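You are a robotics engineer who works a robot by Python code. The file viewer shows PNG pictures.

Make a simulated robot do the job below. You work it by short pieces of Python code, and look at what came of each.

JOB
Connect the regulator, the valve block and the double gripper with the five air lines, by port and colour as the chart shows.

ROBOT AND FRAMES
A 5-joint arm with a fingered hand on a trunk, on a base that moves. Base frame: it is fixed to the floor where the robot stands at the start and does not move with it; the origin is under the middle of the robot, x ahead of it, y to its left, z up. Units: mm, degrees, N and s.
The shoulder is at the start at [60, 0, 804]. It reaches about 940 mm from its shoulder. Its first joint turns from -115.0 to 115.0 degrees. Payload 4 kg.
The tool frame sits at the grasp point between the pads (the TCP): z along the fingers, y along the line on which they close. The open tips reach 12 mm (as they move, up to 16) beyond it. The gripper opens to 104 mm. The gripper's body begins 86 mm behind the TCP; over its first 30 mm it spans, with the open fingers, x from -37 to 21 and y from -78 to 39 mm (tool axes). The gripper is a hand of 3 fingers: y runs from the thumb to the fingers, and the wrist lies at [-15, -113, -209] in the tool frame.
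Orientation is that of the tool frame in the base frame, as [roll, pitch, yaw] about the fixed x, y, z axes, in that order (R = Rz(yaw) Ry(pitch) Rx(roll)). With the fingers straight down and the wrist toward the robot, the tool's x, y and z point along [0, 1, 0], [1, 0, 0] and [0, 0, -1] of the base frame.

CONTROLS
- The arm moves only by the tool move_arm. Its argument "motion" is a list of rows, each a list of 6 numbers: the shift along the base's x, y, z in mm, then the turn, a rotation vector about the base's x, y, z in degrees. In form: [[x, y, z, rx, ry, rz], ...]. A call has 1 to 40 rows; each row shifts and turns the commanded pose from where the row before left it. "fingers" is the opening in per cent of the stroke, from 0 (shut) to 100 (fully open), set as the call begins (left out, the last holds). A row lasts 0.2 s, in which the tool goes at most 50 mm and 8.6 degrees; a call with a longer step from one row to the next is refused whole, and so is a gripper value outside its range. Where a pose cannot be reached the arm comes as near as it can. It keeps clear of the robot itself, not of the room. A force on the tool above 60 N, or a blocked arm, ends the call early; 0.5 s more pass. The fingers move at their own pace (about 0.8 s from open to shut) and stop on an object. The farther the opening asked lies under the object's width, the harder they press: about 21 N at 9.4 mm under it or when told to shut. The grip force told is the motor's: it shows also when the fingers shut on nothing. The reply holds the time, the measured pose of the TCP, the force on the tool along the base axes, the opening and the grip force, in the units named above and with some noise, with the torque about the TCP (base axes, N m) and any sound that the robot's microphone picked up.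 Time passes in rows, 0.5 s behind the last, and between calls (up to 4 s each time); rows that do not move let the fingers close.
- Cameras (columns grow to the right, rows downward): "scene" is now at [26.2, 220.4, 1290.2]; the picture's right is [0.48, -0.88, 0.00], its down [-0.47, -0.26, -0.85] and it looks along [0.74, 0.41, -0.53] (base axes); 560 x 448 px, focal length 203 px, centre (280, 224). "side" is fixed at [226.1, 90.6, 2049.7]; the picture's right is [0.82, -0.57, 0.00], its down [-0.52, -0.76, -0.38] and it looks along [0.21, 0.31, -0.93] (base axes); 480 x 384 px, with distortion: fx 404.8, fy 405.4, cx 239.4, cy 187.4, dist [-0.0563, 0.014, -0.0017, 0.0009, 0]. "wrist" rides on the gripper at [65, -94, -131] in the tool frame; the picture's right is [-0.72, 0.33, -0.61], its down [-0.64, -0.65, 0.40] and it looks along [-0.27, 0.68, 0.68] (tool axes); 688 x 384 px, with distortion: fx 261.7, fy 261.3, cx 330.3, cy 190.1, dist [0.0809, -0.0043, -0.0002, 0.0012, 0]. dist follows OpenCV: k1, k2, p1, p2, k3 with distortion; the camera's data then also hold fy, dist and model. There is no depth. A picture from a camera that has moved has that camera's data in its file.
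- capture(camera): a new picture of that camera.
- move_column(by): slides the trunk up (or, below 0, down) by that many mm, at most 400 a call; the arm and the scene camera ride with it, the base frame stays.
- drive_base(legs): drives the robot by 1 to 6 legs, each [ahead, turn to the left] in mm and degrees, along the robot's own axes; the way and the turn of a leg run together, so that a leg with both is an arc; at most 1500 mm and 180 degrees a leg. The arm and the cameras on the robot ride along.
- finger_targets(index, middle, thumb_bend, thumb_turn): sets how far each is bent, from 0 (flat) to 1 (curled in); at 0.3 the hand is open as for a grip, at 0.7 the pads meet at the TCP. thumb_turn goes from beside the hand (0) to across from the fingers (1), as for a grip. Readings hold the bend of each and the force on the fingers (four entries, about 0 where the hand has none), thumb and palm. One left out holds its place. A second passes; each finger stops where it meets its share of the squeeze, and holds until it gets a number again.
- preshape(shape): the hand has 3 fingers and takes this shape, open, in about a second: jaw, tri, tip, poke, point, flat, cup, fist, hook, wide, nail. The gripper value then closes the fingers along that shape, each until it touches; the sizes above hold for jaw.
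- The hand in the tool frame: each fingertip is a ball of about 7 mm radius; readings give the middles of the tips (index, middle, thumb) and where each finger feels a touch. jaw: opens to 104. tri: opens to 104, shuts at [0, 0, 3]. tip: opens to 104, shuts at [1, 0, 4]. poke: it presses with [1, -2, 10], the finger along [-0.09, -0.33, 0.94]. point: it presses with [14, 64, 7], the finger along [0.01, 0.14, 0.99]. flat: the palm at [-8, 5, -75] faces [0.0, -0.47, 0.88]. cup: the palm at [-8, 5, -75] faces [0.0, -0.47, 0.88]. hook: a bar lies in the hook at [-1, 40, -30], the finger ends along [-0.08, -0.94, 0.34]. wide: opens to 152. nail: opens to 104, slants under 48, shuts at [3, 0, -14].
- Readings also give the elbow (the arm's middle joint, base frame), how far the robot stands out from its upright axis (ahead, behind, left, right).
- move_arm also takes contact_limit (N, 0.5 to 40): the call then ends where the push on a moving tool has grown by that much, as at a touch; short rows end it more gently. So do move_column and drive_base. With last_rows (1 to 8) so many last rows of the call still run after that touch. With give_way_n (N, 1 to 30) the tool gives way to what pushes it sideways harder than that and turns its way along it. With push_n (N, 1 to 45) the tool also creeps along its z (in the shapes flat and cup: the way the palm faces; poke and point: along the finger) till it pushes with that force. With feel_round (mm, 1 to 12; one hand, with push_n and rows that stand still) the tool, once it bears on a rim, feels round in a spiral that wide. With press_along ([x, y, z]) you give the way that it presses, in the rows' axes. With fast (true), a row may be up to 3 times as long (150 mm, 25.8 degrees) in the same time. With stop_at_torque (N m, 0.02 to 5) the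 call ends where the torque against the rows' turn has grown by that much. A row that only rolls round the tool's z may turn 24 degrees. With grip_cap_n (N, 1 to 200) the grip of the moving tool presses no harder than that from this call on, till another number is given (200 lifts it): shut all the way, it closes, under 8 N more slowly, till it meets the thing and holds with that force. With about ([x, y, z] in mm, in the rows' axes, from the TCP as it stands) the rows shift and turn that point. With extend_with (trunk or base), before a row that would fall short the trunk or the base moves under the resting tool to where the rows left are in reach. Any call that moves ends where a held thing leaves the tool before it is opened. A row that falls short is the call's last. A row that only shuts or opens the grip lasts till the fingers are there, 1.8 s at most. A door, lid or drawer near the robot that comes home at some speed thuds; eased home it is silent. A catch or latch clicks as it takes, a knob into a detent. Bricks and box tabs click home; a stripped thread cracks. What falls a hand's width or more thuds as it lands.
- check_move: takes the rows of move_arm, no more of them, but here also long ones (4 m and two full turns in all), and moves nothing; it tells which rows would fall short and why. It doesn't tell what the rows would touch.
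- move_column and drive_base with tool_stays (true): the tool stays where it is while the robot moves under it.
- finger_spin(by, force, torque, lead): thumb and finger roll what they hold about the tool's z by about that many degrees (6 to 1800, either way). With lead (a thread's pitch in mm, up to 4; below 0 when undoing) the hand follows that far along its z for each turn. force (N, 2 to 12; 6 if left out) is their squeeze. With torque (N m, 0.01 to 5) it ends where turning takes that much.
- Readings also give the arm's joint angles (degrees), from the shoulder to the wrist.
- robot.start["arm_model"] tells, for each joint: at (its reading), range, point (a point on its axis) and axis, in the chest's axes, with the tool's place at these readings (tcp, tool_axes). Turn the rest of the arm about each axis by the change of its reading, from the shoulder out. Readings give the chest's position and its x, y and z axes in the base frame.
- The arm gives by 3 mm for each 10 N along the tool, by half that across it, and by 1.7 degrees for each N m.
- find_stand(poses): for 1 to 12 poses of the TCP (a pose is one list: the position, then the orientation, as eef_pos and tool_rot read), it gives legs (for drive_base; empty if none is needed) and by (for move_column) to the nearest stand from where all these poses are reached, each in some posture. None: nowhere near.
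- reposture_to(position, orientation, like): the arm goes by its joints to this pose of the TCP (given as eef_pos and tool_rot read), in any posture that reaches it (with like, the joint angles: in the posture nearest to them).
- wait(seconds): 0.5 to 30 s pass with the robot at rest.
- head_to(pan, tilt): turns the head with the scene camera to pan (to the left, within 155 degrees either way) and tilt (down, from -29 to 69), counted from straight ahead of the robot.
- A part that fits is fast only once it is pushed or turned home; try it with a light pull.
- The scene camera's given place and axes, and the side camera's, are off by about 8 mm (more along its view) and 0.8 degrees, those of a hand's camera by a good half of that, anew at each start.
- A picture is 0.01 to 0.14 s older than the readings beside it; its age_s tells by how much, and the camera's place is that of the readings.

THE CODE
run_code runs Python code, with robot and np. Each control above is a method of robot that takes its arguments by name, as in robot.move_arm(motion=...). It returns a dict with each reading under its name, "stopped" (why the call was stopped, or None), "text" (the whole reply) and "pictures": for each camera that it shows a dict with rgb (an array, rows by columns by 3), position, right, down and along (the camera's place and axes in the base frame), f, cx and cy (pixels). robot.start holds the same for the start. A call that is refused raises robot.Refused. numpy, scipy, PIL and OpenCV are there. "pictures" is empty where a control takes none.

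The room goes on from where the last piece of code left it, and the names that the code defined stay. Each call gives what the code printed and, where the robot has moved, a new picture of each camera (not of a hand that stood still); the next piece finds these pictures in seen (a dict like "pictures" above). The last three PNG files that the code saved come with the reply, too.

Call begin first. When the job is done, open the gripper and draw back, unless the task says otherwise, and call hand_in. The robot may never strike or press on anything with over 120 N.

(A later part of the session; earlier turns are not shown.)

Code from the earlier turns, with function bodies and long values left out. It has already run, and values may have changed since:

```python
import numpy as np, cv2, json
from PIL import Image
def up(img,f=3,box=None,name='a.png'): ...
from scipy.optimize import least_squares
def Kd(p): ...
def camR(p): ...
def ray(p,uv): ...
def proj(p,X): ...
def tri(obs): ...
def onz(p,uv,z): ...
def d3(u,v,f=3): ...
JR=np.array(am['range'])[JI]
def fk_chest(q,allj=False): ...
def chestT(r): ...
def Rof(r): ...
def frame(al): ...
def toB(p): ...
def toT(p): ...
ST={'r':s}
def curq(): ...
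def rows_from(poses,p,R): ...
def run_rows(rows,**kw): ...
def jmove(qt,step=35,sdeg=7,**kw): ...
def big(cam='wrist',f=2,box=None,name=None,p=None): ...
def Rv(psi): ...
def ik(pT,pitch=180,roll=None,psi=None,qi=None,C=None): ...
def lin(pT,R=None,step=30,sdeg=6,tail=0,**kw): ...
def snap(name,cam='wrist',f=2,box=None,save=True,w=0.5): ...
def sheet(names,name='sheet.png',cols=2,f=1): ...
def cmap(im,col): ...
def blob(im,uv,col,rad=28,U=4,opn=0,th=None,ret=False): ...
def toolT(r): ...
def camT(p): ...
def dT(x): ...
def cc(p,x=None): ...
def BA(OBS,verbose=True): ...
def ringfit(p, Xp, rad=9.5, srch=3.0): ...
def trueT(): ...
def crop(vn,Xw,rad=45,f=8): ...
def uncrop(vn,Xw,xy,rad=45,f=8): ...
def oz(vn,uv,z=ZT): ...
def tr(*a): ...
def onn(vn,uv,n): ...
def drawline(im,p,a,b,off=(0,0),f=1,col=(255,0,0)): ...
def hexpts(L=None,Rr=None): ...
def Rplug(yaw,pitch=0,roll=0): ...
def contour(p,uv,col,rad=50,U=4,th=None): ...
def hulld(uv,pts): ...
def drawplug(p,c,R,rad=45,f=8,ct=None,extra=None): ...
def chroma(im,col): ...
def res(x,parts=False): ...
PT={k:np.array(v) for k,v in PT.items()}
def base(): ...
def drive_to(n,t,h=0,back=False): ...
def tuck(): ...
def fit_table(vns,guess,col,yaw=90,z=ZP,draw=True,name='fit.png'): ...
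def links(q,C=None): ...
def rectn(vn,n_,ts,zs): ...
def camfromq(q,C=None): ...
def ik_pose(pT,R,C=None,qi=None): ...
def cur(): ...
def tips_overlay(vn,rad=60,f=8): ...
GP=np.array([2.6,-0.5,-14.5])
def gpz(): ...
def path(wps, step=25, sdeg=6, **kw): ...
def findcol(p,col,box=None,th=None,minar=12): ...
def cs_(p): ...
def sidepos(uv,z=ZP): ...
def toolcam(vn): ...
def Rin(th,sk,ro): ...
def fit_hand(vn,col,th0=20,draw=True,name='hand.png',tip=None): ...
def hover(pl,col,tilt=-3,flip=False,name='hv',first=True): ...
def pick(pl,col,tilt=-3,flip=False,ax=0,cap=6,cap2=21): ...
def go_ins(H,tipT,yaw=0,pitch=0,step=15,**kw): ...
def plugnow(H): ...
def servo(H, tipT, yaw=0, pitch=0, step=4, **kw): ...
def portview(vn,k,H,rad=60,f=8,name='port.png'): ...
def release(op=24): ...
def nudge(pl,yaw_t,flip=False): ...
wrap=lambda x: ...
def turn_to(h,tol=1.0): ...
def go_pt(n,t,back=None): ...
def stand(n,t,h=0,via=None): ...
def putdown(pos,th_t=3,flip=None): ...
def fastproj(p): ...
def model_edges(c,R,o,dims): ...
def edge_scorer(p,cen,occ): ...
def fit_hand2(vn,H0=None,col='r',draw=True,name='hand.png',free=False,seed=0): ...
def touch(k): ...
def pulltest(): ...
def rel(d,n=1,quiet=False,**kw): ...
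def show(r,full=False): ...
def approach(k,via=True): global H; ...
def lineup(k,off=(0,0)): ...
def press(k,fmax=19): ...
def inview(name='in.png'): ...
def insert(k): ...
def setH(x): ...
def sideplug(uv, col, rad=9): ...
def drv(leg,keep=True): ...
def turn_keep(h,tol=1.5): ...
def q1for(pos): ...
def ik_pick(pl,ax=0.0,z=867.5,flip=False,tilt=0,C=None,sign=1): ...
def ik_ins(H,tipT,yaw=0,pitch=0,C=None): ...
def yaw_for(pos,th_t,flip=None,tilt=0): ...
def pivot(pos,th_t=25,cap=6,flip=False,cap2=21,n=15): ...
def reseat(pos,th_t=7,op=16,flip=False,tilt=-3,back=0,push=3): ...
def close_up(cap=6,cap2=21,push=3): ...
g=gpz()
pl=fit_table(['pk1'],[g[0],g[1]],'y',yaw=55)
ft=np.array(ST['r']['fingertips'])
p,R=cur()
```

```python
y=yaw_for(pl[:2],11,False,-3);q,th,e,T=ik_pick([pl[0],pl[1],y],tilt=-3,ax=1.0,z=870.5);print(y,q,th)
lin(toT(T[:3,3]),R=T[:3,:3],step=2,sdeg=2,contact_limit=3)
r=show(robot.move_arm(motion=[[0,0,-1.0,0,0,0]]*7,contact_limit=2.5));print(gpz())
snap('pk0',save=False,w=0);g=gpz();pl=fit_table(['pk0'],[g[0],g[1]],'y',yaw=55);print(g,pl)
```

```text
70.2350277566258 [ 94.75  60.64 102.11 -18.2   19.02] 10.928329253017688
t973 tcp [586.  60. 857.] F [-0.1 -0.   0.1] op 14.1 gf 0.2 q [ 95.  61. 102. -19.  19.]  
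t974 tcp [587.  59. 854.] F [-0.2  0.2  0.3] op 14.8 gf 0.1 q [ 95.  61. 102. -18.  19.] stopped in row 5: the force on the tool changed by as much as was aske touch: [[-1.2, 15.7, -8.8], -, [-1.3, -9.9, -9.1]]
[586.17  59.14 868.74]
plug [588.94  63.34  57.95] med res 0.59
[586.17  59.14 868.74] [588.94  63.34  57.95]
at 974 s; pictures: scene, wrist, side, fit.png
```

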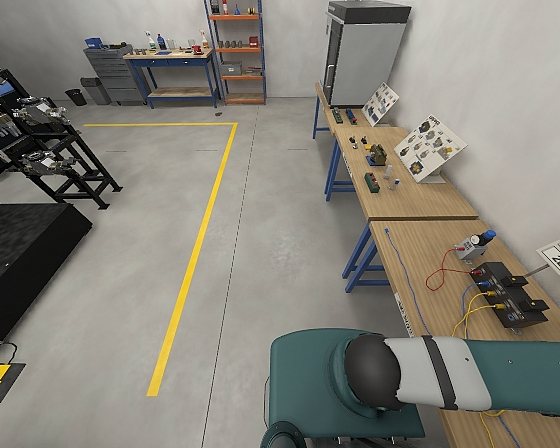

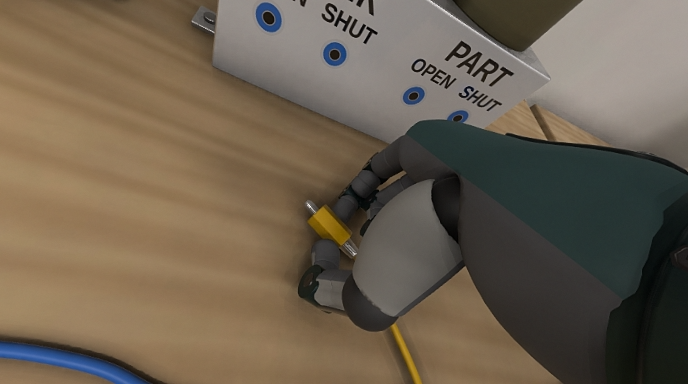

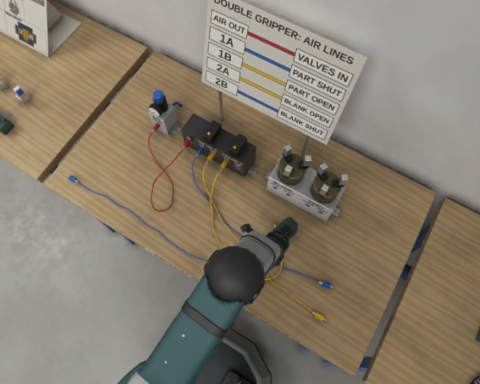

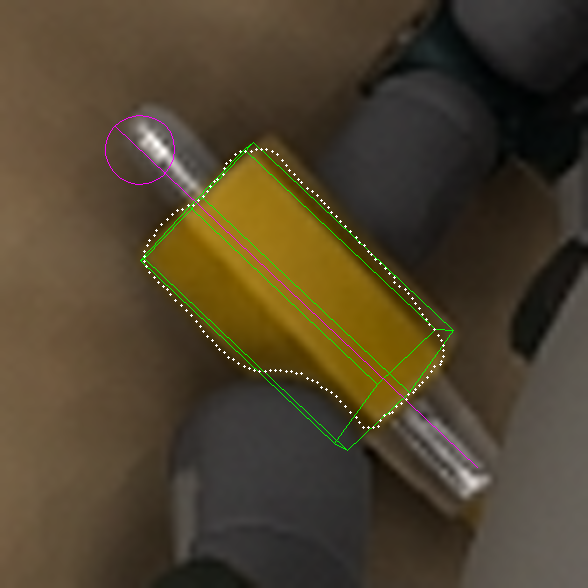

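```python
close_up(push=3.5)
H=setH([7,-2.3,-13.8,10,-3,44]);H=fit_hand2('pk2',H)
```

```text
t976 tcp [587.  59. 852.] F [-0.9 -0.   3.3] op 11.2 gf 6.2 q [ 95.  61. 102. -18.  19.]  touch: [[1.8, 8.8, -13.2], -, [1.0, -7.3, -14.3]]
[586.11  57.47 867.31]
t977 tcp [586.  60. 860.] F [0.1 0.2 0.7] op 10.7 gf 6.5 q [ 94.  60. 103. -18.  19.]  touch: [[3.7, 6.7, -13.9], -, [1.7, -7.0, -14.1]]
t978 tcp [586.  60. 860.] F [-0.7  0.2  0. ] op 9.5 gf 20.9 q [ 94.  60. 103. -18.  19.]  touch: [[4.1, 7.1, -14.8], -, [2.3, -7.4, -16.6]]
t979 tcp [585.  61. 873.] F [-0.2  0.1 -0.3] op 8.9 gf 20.6 q [ 95.  58. 104. -17.  19.]  touch: [[4.7, 6.6, -14.5], -, [1.8, -7.4, -14.5]]
[17.9, 0.0, 0.1, 0.0, 17.7, 0.1]
pk2 c [  6.78  -1.6  -13.47] theta 12.6 skew 6.3 roll 50 tip [27.54  0.76 -8.84] score 0.391 []
at 979 s; pictures: scene, wrist, side, tips.png, hand.png
```

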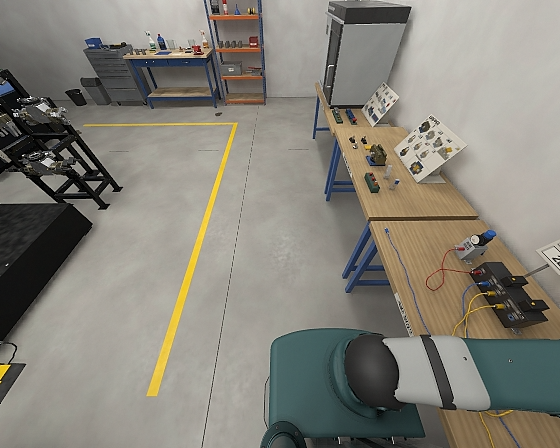

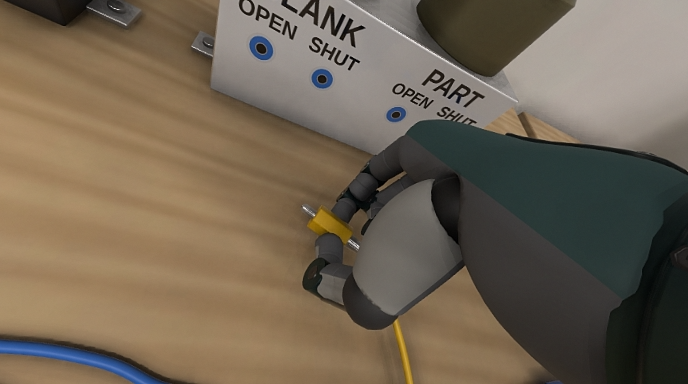

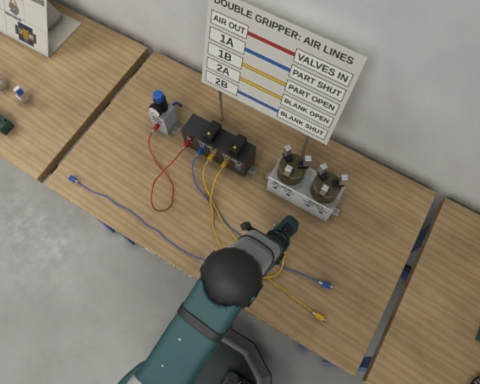

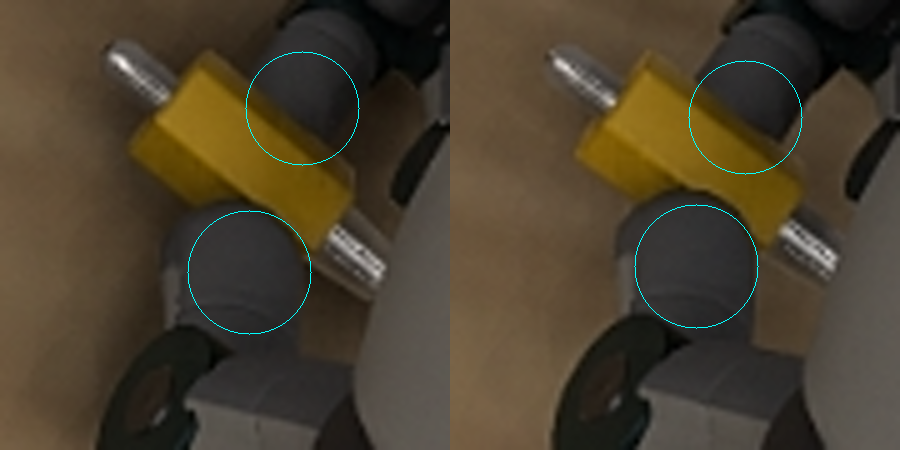

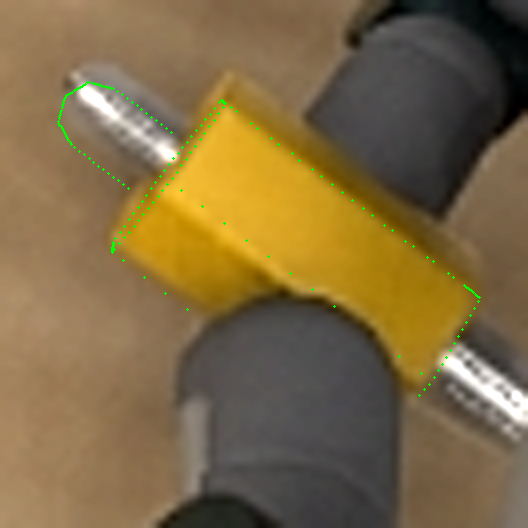

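```python
def fitH(vn,x0,starts=((0,0,0),(0,4,0),(0,-4,0),(0,0,10),(3,0,-8))):
    Hs=[]
    for i,d in enumerate(starts):
        x=np.array(x0,float);x[3:6]+=d
        import io,contextlib
        with contextlib.redirect_stdout(io.StringIO()): Hs.append(fit_hand2(vn,setH(x),seed=i,draw=False))
    Hs.sort(key=lambda h:h['cost'])
    for h in Hs[:3]: print('  ',vn,h['x'].round(1),'tip',h['tip'].round(1),'score %.3f'%-h['cost'])
    Image.fromarray(Hs[0]['img']).save('hand.png');return Hs[0]
pivot([585,70],th_t=30,cap=5)
H=fitH('pv1',[6.5,-2.3,-14.5,22,-2,34])
```

```text
yaw 52.45035013538207 [ 94.08  64.28 107.54 -38.07  43.81] 30.000000000090353 [-0. -0.  0. -0. -0.]
t981 tcp [591.  73. 881.] F [-0.3 -0.5 -1. ] op 8.9 gf 21.5 q [ 94.  60. 110. -36.  44.]  touch: [[3.7, 6.9, -14.9], -, [2.2, -7.1, -15.4]]
t983 tcp [588.  76. 868.] F [-0.1  0.2  0.1] op 8.9 gf 21.2 q [ 94.  62. 109. -37.  44.]  touch: [[3.3, 6.8, -15.4], -, [2.2, -6.7, -15.0]]
t986 tcp [589.  75. 854.] F [-0.8 -0.3  1. ] op 9.7 gf 4.9 q [ 94.  64. 108. -38.  44.] stopped in row 15: the force on the tool changed by as much as was ask touch: [[2.7, 7.4, -13.1], -, [3.4, -7.9, -15.2]]
[583.83  70.95 866.9 ]
t987 tcp [588.  75. 854.] F [-0.3 -0.1  0.5] op 8.3 gf 21.1 q [ 94.  64. 108. -38.  44.]  touch: [[4.0, 6.3, -13.6], -, [3.2, -8.1, -14.4]]
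t988 tcp [590.  75. 881.] F [0.9 0.5 0.1] op 8.0 gf 9.4 q [ 94.  59. 110. -36.  44.]  touch: [[4.0, 6.3, -13.8], -, [3.9, -7.9, -14.6]]
[9.2, 0.0, 0.0, 0.0, 8.7, 0.0]
   pv1 [  8.3  -2.1 -13.9  20.4  -0.1  29. ] tip [28.3 -2.1 -6.4] score 0.415
   pv1 [  8.3  -2.1 -13.9  20.4  -0.1  29. ] tip [28.3 -2.1 -6.4] score 0.415
   pv1 [  8.3  -2.1 -13.9  20.4  -0.1  29. ] tip [28.3 -2.1 -6.4] score 0.415
at 989 s; pictures: scene, wrist, side, hand.png
```

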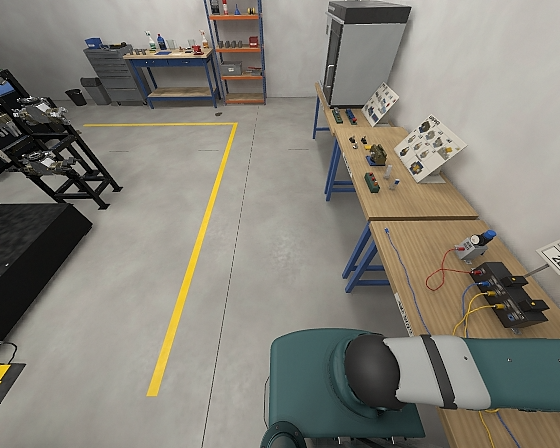

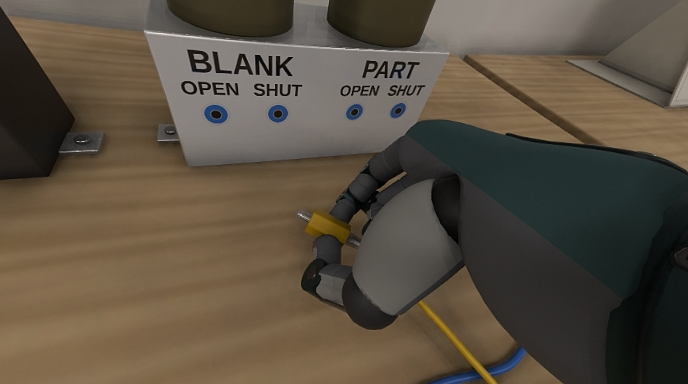

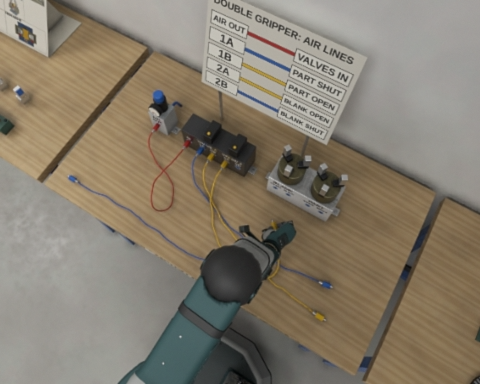

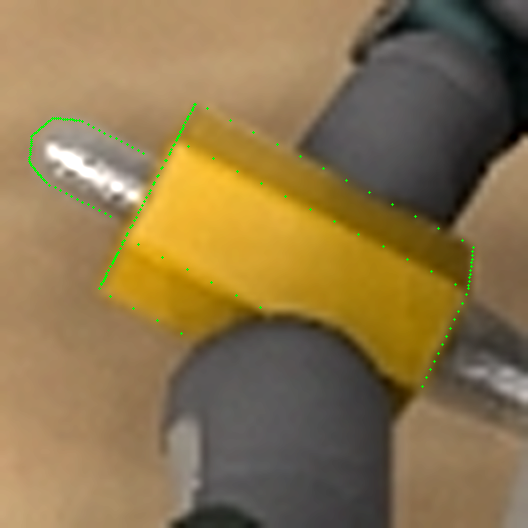

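```python
r=show(robot.move_arm(motion=[[0]*6]*3,fingers=0,grip_cap_n=21))
r=show(robot.wait(seconds=1))
snap('g1',save=False,w=0);H=fitH('g1',H['x'],starts=((0,0,0),(0,-4,5)))
```

```text
t989 tcp [591.  75. 881.] F [-0.1 -0.2  0.3] op 8.0 gf 9.3 q [ 94.  59. 110. -36.  44.]  touch: [[4.5, 5.9, -14.2], -, [2.3, -7.4, -14.7]]
t990 tcp [591.  75. 881.] F [ 0.6 -0.2 -0.3] op 8.0 gf 10.0 q [ 94.  59. 110. -36.  44.]  touch: [[4.1, 5.6, -13.9], -, [2.4, -7.8, -15.0]]
   g1 [  8.3  -2.1 -13.9  20.4  -0.   29. ] tip [28.3 -2.1 -6.4] score 0.411
   g1 [  8.3  -2.1 -13.9  20.4  -0.   29. ] tip [28.3 -2.1 -6.4] score 0.411
at 990 s; pictures: scene, wrist, side, hand.png
```

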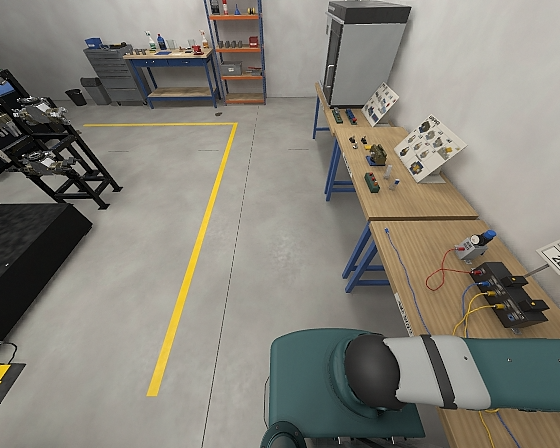

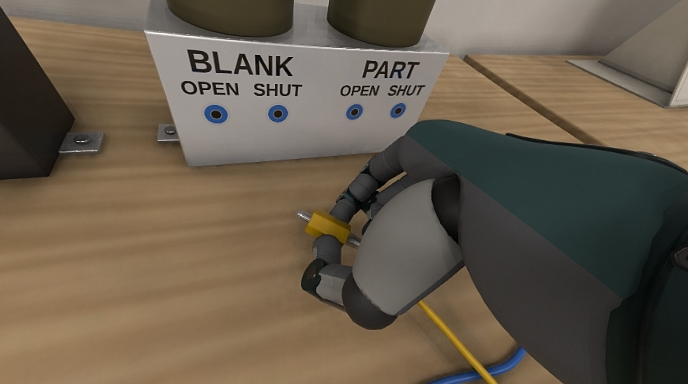

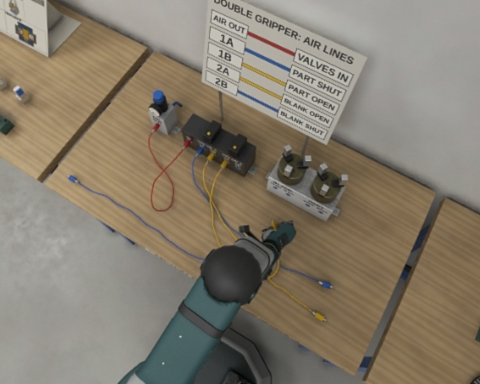

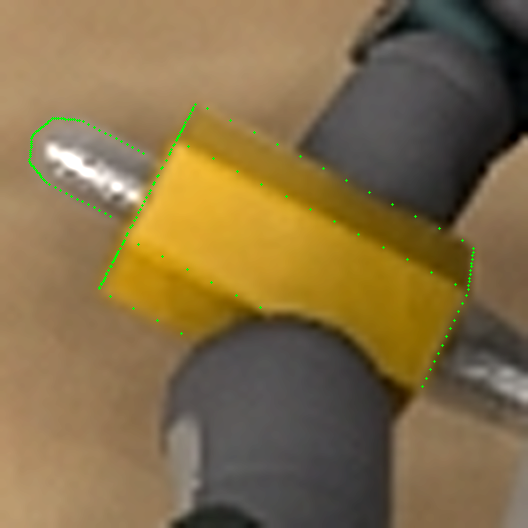

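```python
r=show(robot.move_arm(motion=[[0]*6]*2,fingers=0,grip_cap_n=7))
r=show(robot.move_arm(motion=[[0]*6]*3,fingers=0,grip_cap_n=20))
r=show(robot.wait(seconds=1))
if r['gripper_force']<15:
    r=show(robot.move_arm(motion=[[0]*6]*3,fingers=0,grip_cap_n=200))
snap('g1',save=False,w=0);H=fitH('g1',H['x'],starts=((0,0,0),(0,-4,5)))
```

```text
t991 tcp [591.  75. 881.] F [0.8 0.7 0.2] op 8.2 gf 3.6 q [ 94.  59. 110. -36.  44.]  touch: [[3.5, 5.6, -14.1], -, [2.2, -7.8, -14.3]]
t992 tcp [591.  75. 881.] F [-0.2  0.1 -0.3] op 8.4 gf 9.1 q [ 94.  59. 110. -36.  44.]  touch: [[3.2, 5.7, -13.8], -, [3.2, -6.0, -15.3]]
t993 tcp [591.  75. 881.] F [-0.1  0.9 -0.4] op 8.4 gf 8.8 q [ 94.  59. 110. -36.  44.]  touch: [[3.6, 6.1, -14.5], -, [2.9, -6.5, -15.4]]
t994 tcp [591.  75. 881.] F [0.2 0.5 0.4] op 8.4 gf 9.2 q [ 94.  59. 110. -36.  44.]  touch: [[2.6, 6.0, -14.0], -, [3.4, -7.0, -15.6]]
   g1 [  8.6  -1.7 -14.1  20.5  -0.2  30.4] tip [28.6 -1.8 -6.6] score 0.400
   g1 [  8.6  -1.7 -14.1  20.5  -0.2  30.6] tip [28.6 -1.8 -6.6] score 0.400
at 994 s; pictures: scene, wrist, side, hand.png
```

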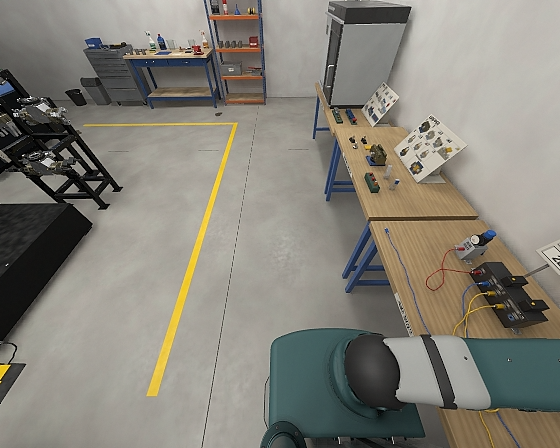

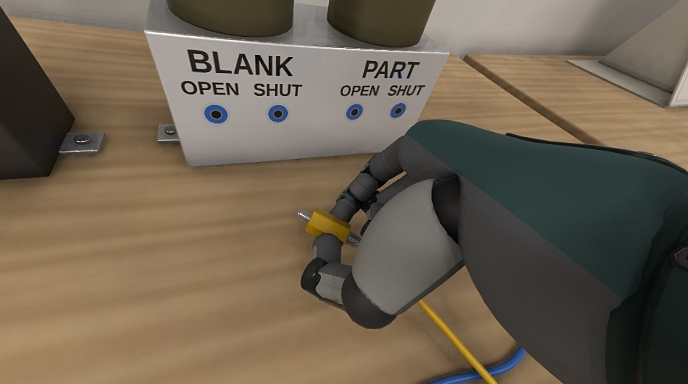

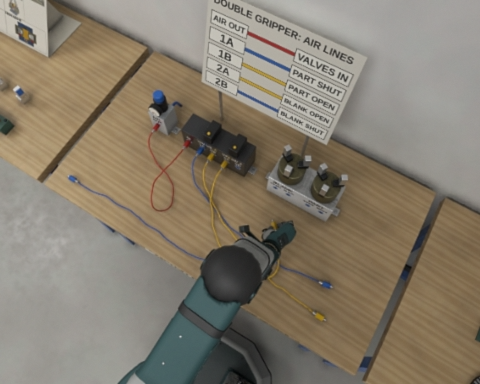

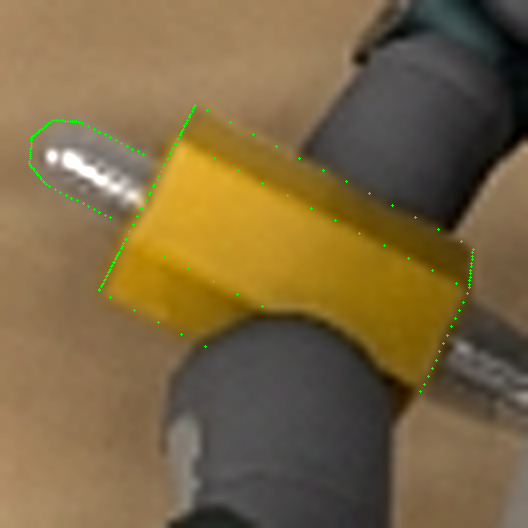

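```python
y=yaw_for([585,70],21,False,0);q,th,e,T=ik_pick([585,70,y]);pp=toT(T[:3,3]);print(y,q)
path([(*(pp+[0,0,22]),q[1]+q[2]+q[3],q[4])],step=10)
lin(pp+[0,0,8],R=T[:3,:3],step=4,contact_limit=3)
r=show(robot.move_arm(motion=[[0,0,-.8,0,0,0]]*12,contact_limit=2.5));print(gpz())
r=show(robot.move_arm(motion=[[0]*6]*2,fingers=9,grip_cap_n=21))
snap('pk0',save=False,w=0)
r=show(robot.move_arm(motion=[[0]*6]*3,fingers=0,grip_cap_n=6))
r=show(robot.move_arm(motion=[[0,0,3,0,0,0]]*3))
r=show(robot.move_arm(motion=[[0]*6]*3,fingers=0,grip_cap_n=21))
r=show(robot.move_arm(motion=[[0,0,7,0,0,0]]*2))
snap('g1',save=False);H=fitH('g1',H['x'])
sheet([tips_overlay(v,rad=45,f=5) for v in('pk0','g1')],'tips.png',cols=2)
```

```text
60.78786770942824 [ 93.87  62.56 105.75 -30.11  32.53]
t995 tcp [587.  72. 874.] F [ 0.1 -0.2  0.7] op 8.4 gf 9.1 q [ 94.  59. 108. -29.  32.]  touch: [[3.7, 5.7, -14.3], -, [2.7, -7.0, -14.5]]
t996 tcp [585.  73. 862.] F [ 0.5 -0.8  0.7] op 8.4 gf 9.7 q [ 94.  61. 107. -30.  32.]  touch: [[2.7, 6.0, -14.0], -, [3.1, -6.9, -15.6]]
t999 tcp [585.  73. 854.] F [0.2 0.1 1.7] op 8.3 gf 14.3 q [ 94.  62. 106. -30.  32.] stopped in row 12: the force on the tool changed by as much as was ask touch: [[4.2, 6.4, -13.5], -, [2.1, -6.7, -13.5]]
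[582.35  71.01 867.66]
t1000 tcp [585.  73. 854.] F [-1.   0.   1.7] op 9.8 gf 0.0 q [ 94.  62. 106. -30.  32.]  touch: [[3.4, 6.7, -14.5], -, [1.3, -8.0, -10.9]]
t1001 tcp [585.  73. 853.] F [ 0.1  0.3 -0.7] op 10.0 gf 4.8 q [ 94.  62. 106. -30.  32.]  touch: [[3.4, 7.0, -13.6], -, [1.7, -7.2, -14.1]]
t1002 tcp [587.  74. 861.] F [ 0.7 -0.7 -0.4] op 10.0 gf 4.7 q [ 94.  61. 107. -30.  32.]  touch: [[4.0, 6.9, -13.8], -, [2.7, -7.1, -14.8]]
t1002 tcp [587.  74. 861.] F [0.5 0.8 0.2] op 9.0 gf 16.1 q [ 94.  61. 107. -30.  32.]  touch: [[2.8, 5.8, -15.1], -, [1.7, -6.8, -15.4]]
t1003 tcp [585.  74. 876.] F [-0.7 -0.9 -0.1] op 8.6 gf 16.4 q [ 94.  58. 109. -29.  33.]  touch: [[2.9, 6.9, -15.5], -, [1.7, -7.4, -14.9]]
   g1 [  7.7  -1.5 -15.   23.   -3.1  32.8] tip [27.4 -2.6 -6.6] score 0.411
   g1 [  7.7  -1.5 -15.   23.   -3.1  32.8] tip [27.4 -2.7 -6.7] score 0.411
   g1 [  7.7  -1.5 -15.   23.   -3.1  32.6] tip [27.4 -2.6 -6.6] score 0.411
at 1004 s; pictures: scene, wrist, side, hand.png, tips.png
```

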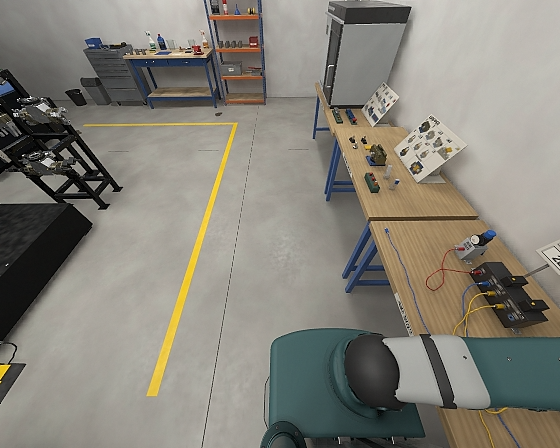

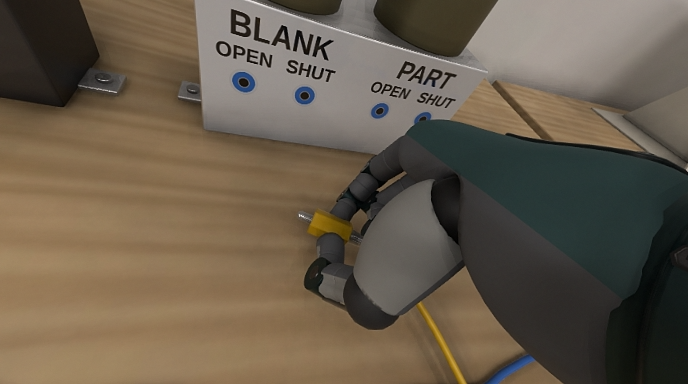

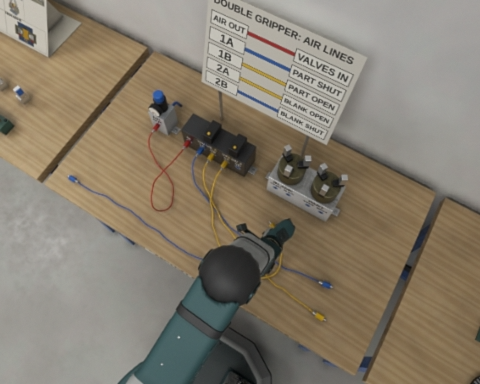

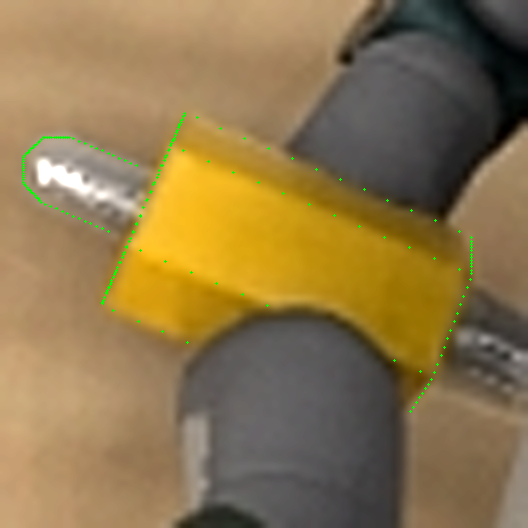

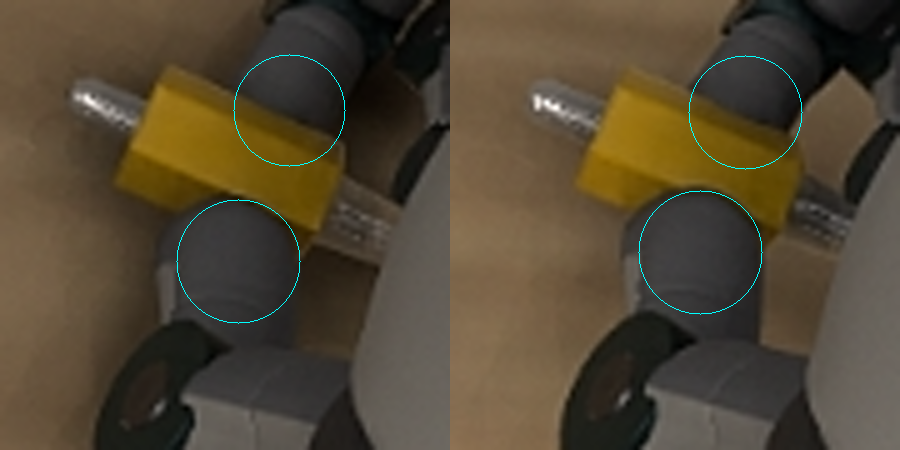

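```python
for g in (-75,-32,0,13):
    q,e,T=ik_ins(H,PT['BO']+[g,0,0]);print(g,q.round(0),round(e,2),{k:v.round(0) for k,v in links(q).items()})
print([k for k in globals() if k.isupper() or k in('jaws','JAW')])
snap('sd','side',f=8,box=(255,130,360,230))
```

```text
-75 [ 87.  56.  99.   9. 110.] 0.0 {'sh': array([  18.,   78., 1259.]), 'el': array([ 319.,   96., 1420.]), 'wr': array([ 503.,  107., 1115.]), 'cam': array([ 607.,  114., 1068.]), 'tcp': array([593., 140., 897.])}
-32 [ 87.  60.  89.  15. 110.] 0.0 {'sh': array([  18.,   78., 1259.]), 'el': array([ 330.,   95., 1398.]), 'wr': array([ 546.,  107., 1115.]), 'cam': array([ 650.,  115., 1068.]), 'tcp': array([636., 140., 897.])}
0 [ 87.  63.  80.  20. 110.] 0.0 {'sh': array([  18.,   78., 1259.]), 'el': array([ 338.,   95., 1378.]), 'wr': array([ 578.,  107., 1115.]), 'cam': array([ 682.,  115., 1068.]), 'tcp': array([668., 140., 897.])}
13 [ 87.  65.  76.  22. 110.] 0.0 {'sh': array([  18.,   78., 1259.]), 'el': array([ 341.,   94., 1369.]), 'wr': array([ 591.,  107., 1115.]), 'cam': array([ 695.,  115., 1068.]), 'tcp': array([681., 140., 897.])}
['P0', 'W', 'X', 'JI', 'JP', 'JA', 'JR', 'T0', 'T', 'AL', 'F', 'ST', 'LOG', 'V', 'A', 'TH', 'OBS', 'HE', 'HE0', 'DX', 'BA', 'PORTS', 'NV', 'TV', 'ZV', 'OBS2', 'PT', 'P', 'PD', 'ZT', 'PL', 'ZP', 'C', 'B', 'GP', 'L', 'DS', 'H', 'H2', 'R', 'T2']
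at 1004 s; pictures: scene, wrist, side, sd.png
```

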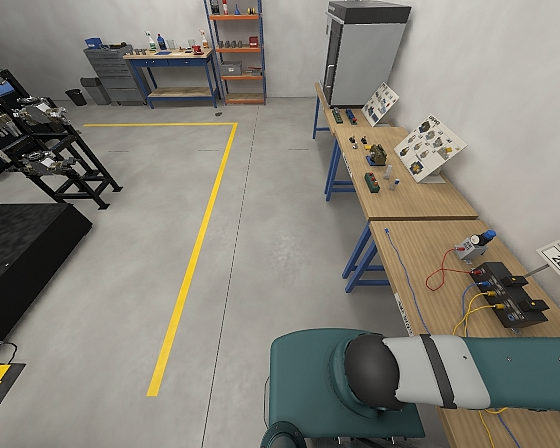

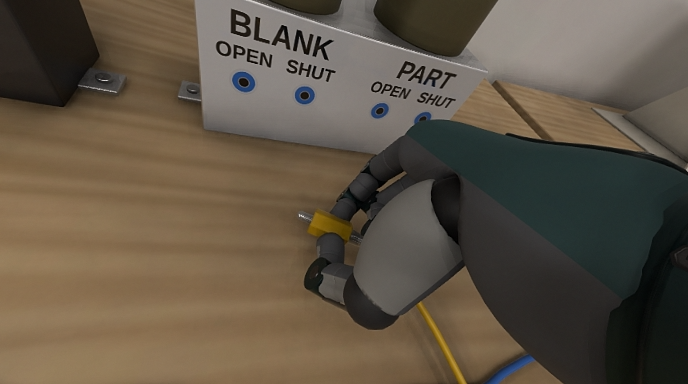

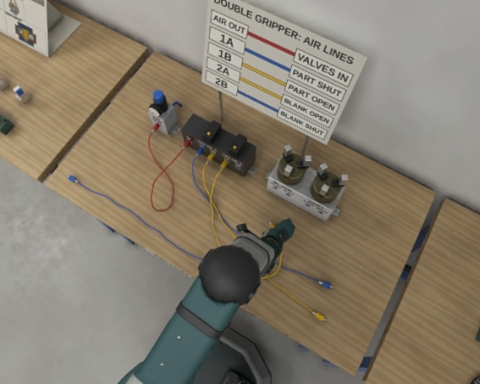

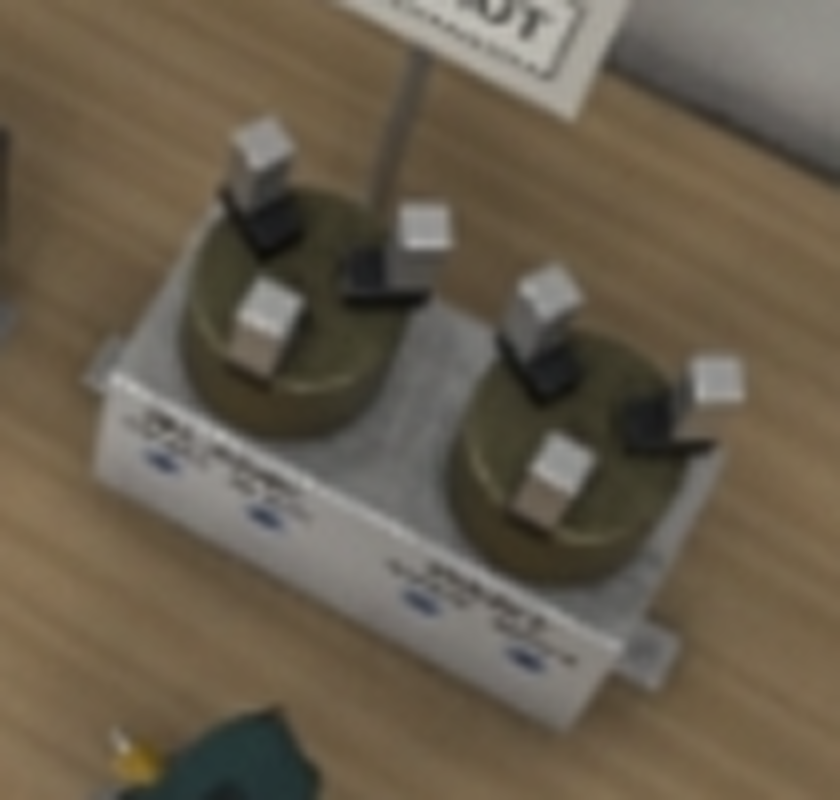

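```python
def approach(k,via=True):
    global H
    if via: go_ins(H,PT[k]-[85,0,-10],step=12,contact_limit=4)
    go_ins(H,PT[k]-[36,0,0],step=8,contact_limit=3)
    snap('j0',save=False);H=fitH('j0',H['x'],starts=((0,0,0),(2,3,0),(-2,-3,0)));print(plugnow(H))
    servo(H,PT[k]-[22,0,0],contact_limit=3)
    snap('j1',save=False);H=fitH('j1',H['x'],starts=((0,0,0),(2,3,0),(-2,-3,0)));print(plugnow(H));portview('j1',k,H,rad=50,f=6)
path([(575,100,915,145,60)],step=12,contact_limit=4)
approach('BO')
```

```text
t1007 tcp [574. 101. 913.] F [-0.1 -0.3 -0.2] op 8.6 gf 15.6 q [ 92.  52. 112. -18.  60.]  touch: [[2.5, 7.3, -15.0], -, [2.7, -7.1, -14.6]]
t1010 tcp [583. 141. 905.] F [-0.1  0.4  0.2] op 8.6 gf 15.8 q [ 87.  53. 102.   9. 110.]  touch: [[2.1, 7.7, -15.5], -, [2.5, -6.7, -15.5]]
t1012 tcp [634. 141. 897.] F [ 0.4  0.5 -0.2] op 8.6 gf 15.8 q [ 87.  59.  90.  15. 110.]  touch: [[2.7, 7.3, -15.3], -, [2.0, -7.0, -15.0]]
   j0 [  7.8  -1.8 -15.2  23.4  -3.5  33. ] tip [27.4 -3.1 -6.7] score 0.452
   j0 [  7.8  -1.8 -15.2  23.4  -3.6  33. ] tip [27.4 -3.1 -6.7] score 0.452
   j0 [  7.8  -1.8 -15.2  23.4  -3.6  33. ] tip [27.4 -3.1 -6.7] score 0.452
(array([654.97, 131.91, 911.16]), array([ 0.75, -0.18]))
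t1014 tcp [648. 138. 896.] F [ 0.8  0.2 -0.1] op 8.6 gf 15.9 q [ 87.  61.  86.  17. 111.]  touch: [[3.1, 6.8, -14.8], -, [2.5, -7.2, -15.1]]
  tip [669.89 128.33 908.33] [-0.22 -0.22]
   j1 [  7.9  -1.8 -15.2  23.5  -3.7  32.4] tip [27.5 -3.2 -6.7] score 0.440
   j1 [  7.9  -1.8 -15.2  23.5  -3.7  32.4] tip [27.4 -3.2 -6.7] score 0.440
   j1 [  7.9  -1.8 -15.2  23.5  -3.7  32.4] tip [27.5 -3.2 -6.7] score 0.440
(array([669.99, 128.21, 908.59]), array([-0.03, -0.31]))
at 1014 s; pictures: scene, wrist, side, hand.png, port.png
```

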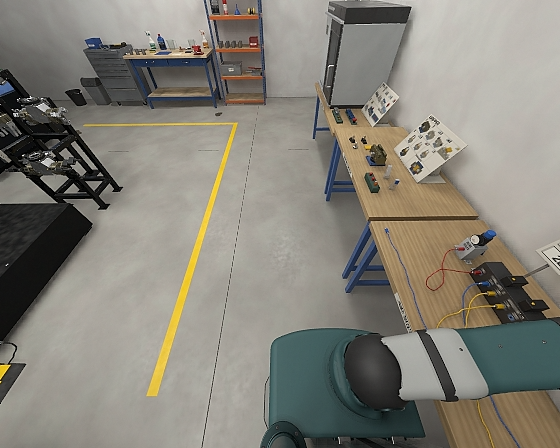

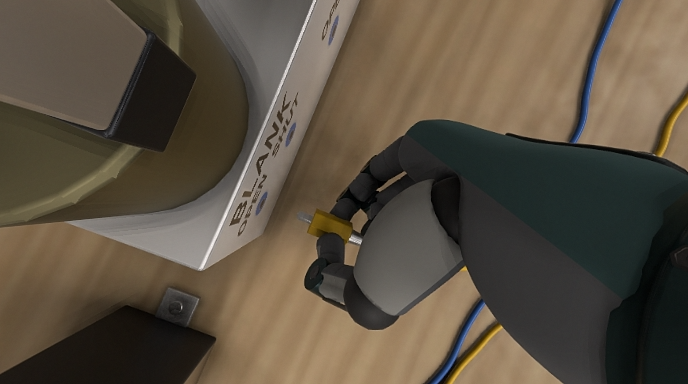

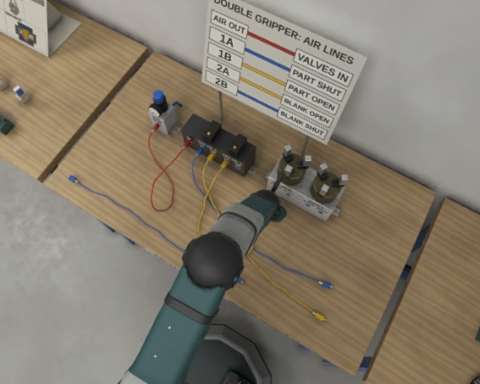

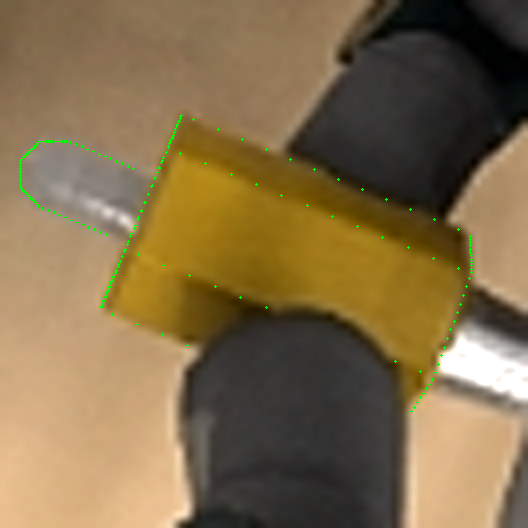

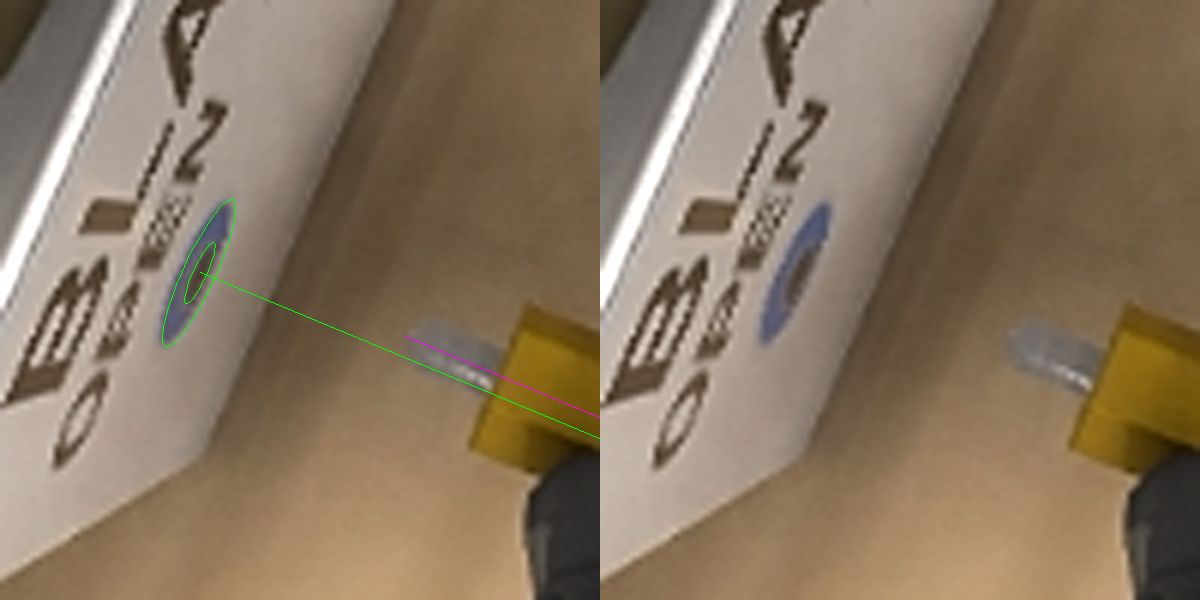

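```python
ok=insert('BO');print(ok)
```

```text
rel [6.5 1.2 1.2] tip [675.8  129.77 909.87] F [ 0.03  0.54 -0.6 ] gf 16.0  []
  rel [6.7 0.1 0.3] tip [682.3  130.9  910.65] F [-0.31 -0.19  0.8 ] gf 15.5  []
  rel [ 5.2 -0.7 -0.2] tip [687.13 130.68 910.66] F [-0.2   0.75 -0.1 ] gf 15.7  []
  rel [10  0  0] tip [694.36 128.71 911.18] F [-1.48  0.13  0.1 ] gf 20.9 STOP []
depth 3.860594602993274 lateral [-1.19  0.88]
  rel [3. 0. 0.] tip [694.82 127.84 910.76] F [-5.47 -1.12 -0.9 ] gf 21.5  []
  rel [3. 0. 0.] tip [696.23 128.28 909.94] F [-8.78  1.5   1.  ] gf 20.4  []
  rel [3.  0.7 0. ] tip [697.85 129.21 911.85] F [-14.48  -0.39   0.4 ] gf 20.8  []
  rel [1.5 0.  0. ] tip [697.99 128.44 911.05] F [-15.83  -0.44   0.2 ] gf 20.7  []
  rel [1.5 0.  0. ] tip [699.1  127.98 910.03] F [-16.85   0.69   0.9 ] gf 20.8  []
  rel [1.5 0.  0. ] tip [699.6  129.07 908.85] F [-15.91   0.81   1.8 ] gf 21.0  []
  rel [1.5 0.  0.9] tip [700.15 128.33 909.03] F [-16.56  -1.09  -0.1 ] gf 21.0  []
  rel [1.5 0.  0. ] tip [700.56 128.58 908.84] F [-17.91  -2.34  -0.4 ] gf 21.4  []
  rel [ 1.5 -1.2  0. ] tip [702.2  128.39 910.74] F [-19.48   1.68   0.8 ] gf 20.9  []
snapped False
False
at 1030 s; pictures: scene, wrist, side, in.png
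```

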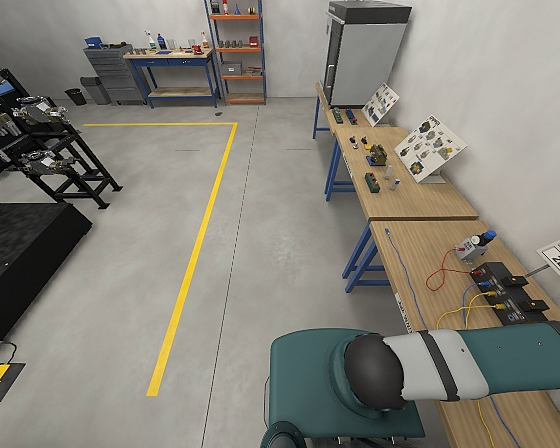

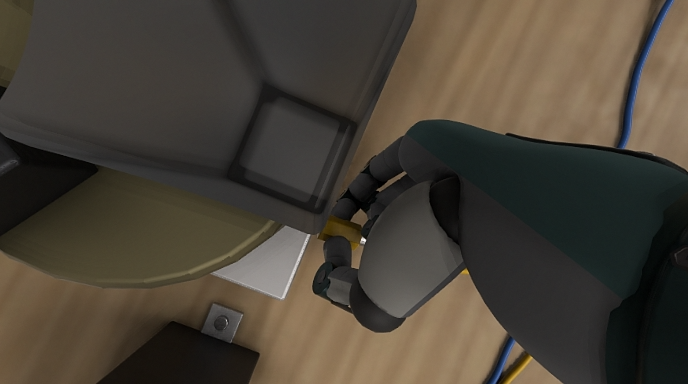

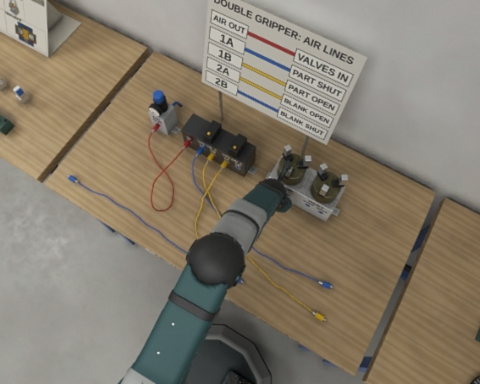

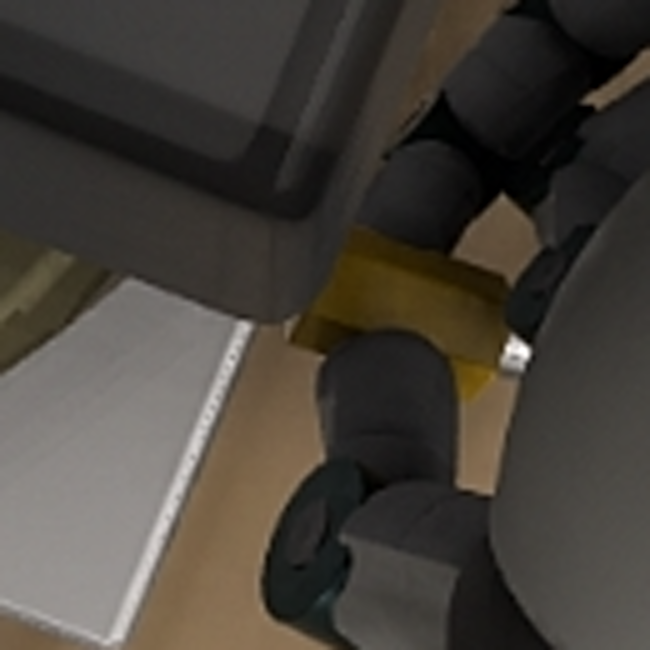

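```python
r=ST['r'];print(toT(r['contact_force']),toT(r['ft_torque']),r['finger forces'],r['fingertips'],r['touch'])
r=show(robot.move_arm(motion=[list(map(float,np.r_[toB([-3,0,0]),0,0,0]))]+[[0]*6]*3));print(toT(r['mean force']),toT(r['ft_torque']))
snap('s1',save=False,w=0); H1=fitH('s1',[4,-2,-16,24,-3,33]); print(plugnow(H1),PT['BO'])
print(links(curq()))
```

```text
[-19.48   1.68   0.8 ] [-0.03 -0.16 -0.21] [19.0, 0.0, 0.0, 0.0, 22.3, 0.1] [[3.7, 10.7, -14.3], [-9.4, -2.5, -58.9], [-2.0, -10.3, -16.5]] [[2.8, 6.4, -15.3], None, [-1.5, -6.0, -17.6]]
t1030 tcp [682. 138. 896.] F [-14.3   3.1   1. ] op 8.2 gf 20.9 q [ 87.  65.  76.  23. 111.]  touch: [[3.0, 7.2, -15.2], -, [-1.4, -6.8, -16.9]]
[-13.75   2.74   0.68] [-0.03 -0.12 -0.18]
   s1 [  2.   -2.  -18.   28.3  -6.7  31.3] tip [20.8 -4.5 -7.9] score 0.364
   s1 [  2.   -1.9 -17.8  28.5  -6.9  31.3] tip [20.6 -4.4 -7.7] score 0.363
   s1 [  2.   -1.8 -17.8  28.4  -6.8  31.5] tip [20.6 -4.4 -7.7] score 0.363
(array([695.32, 130.41, 910.77]), array([5.11, 1.58])) [690.5 129.9 910.3]
{'sh': array([  16.01,   79.51, 1258.18]), 'el': array([ 338.92,   94.72, 1368.08]), 'wr': array([ 590.66,  106.54, 1115.91]), 'cam': array([ 694.25,  112.39, 1068.96]), 'tcp': array([680.32, 138.41, 897.3 ])}
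at 1031 s; pictures: scene, wrist, side, hand.png
```

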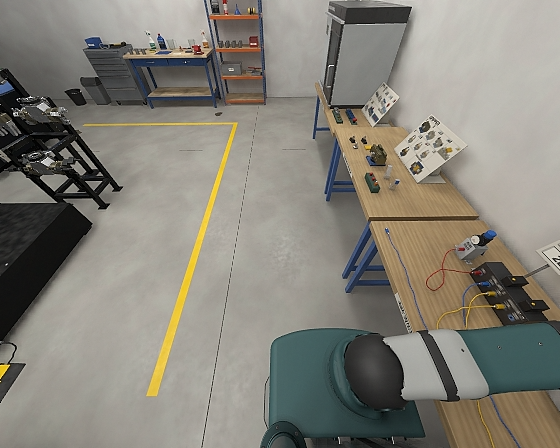

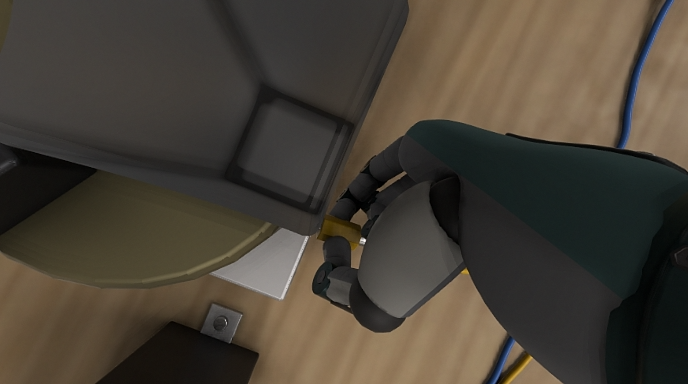

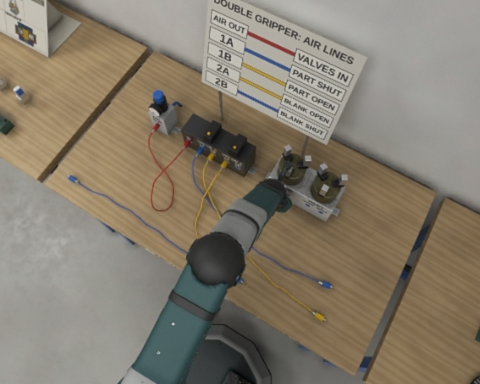

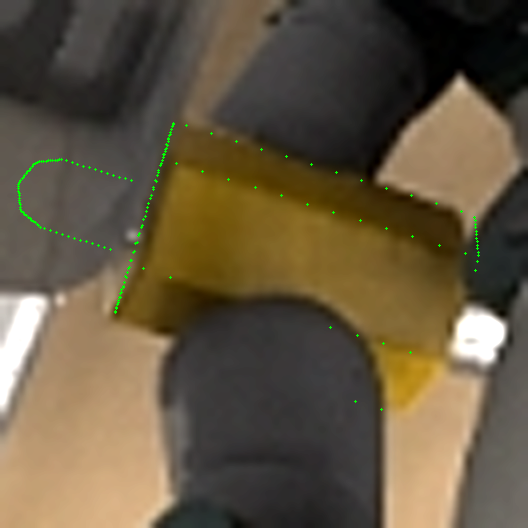

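```python
def meanF():
    r=robot.move_arm(motion=[[0]*6]*3);ST['r']=r;f=toT(r['mean force']);print('  mean F',f.round(1),'T',toT(r['ft_torque']).round(2));return f
rel([-4.5,1.5,0],3);f=meanF()
snap('s1',save=False,w=0);H1=fitH('s1',H1['x'],starts=((0,0,0),(-3,3,0)));print(plugnow(H1))
```

```text
rel [-4.5  1.5  0. ] tip [700.74 128.93 911.91] F [-4.07 -1.43 -1.7 ] gf 21.3  []
  mean F [-4.9 -1.2 -0.6] T [ 0.03 -0.08 -0.05]
   s1 [  2.7  -0.7 -16.   26.2  -4.5  31.7] tip [21.8 -2.4 -6.5] score 0.429
   s1 [  3.6  -2.3 -18.2  26.3  -4.9  31.5] tip [22.7 -4.1 -8.7] score 0.427
(array([695.51, 130.51, 909.78]), array([2.14, 1.61]))
at 1032 s; pictures: scene, wrist, side, hand.png
```

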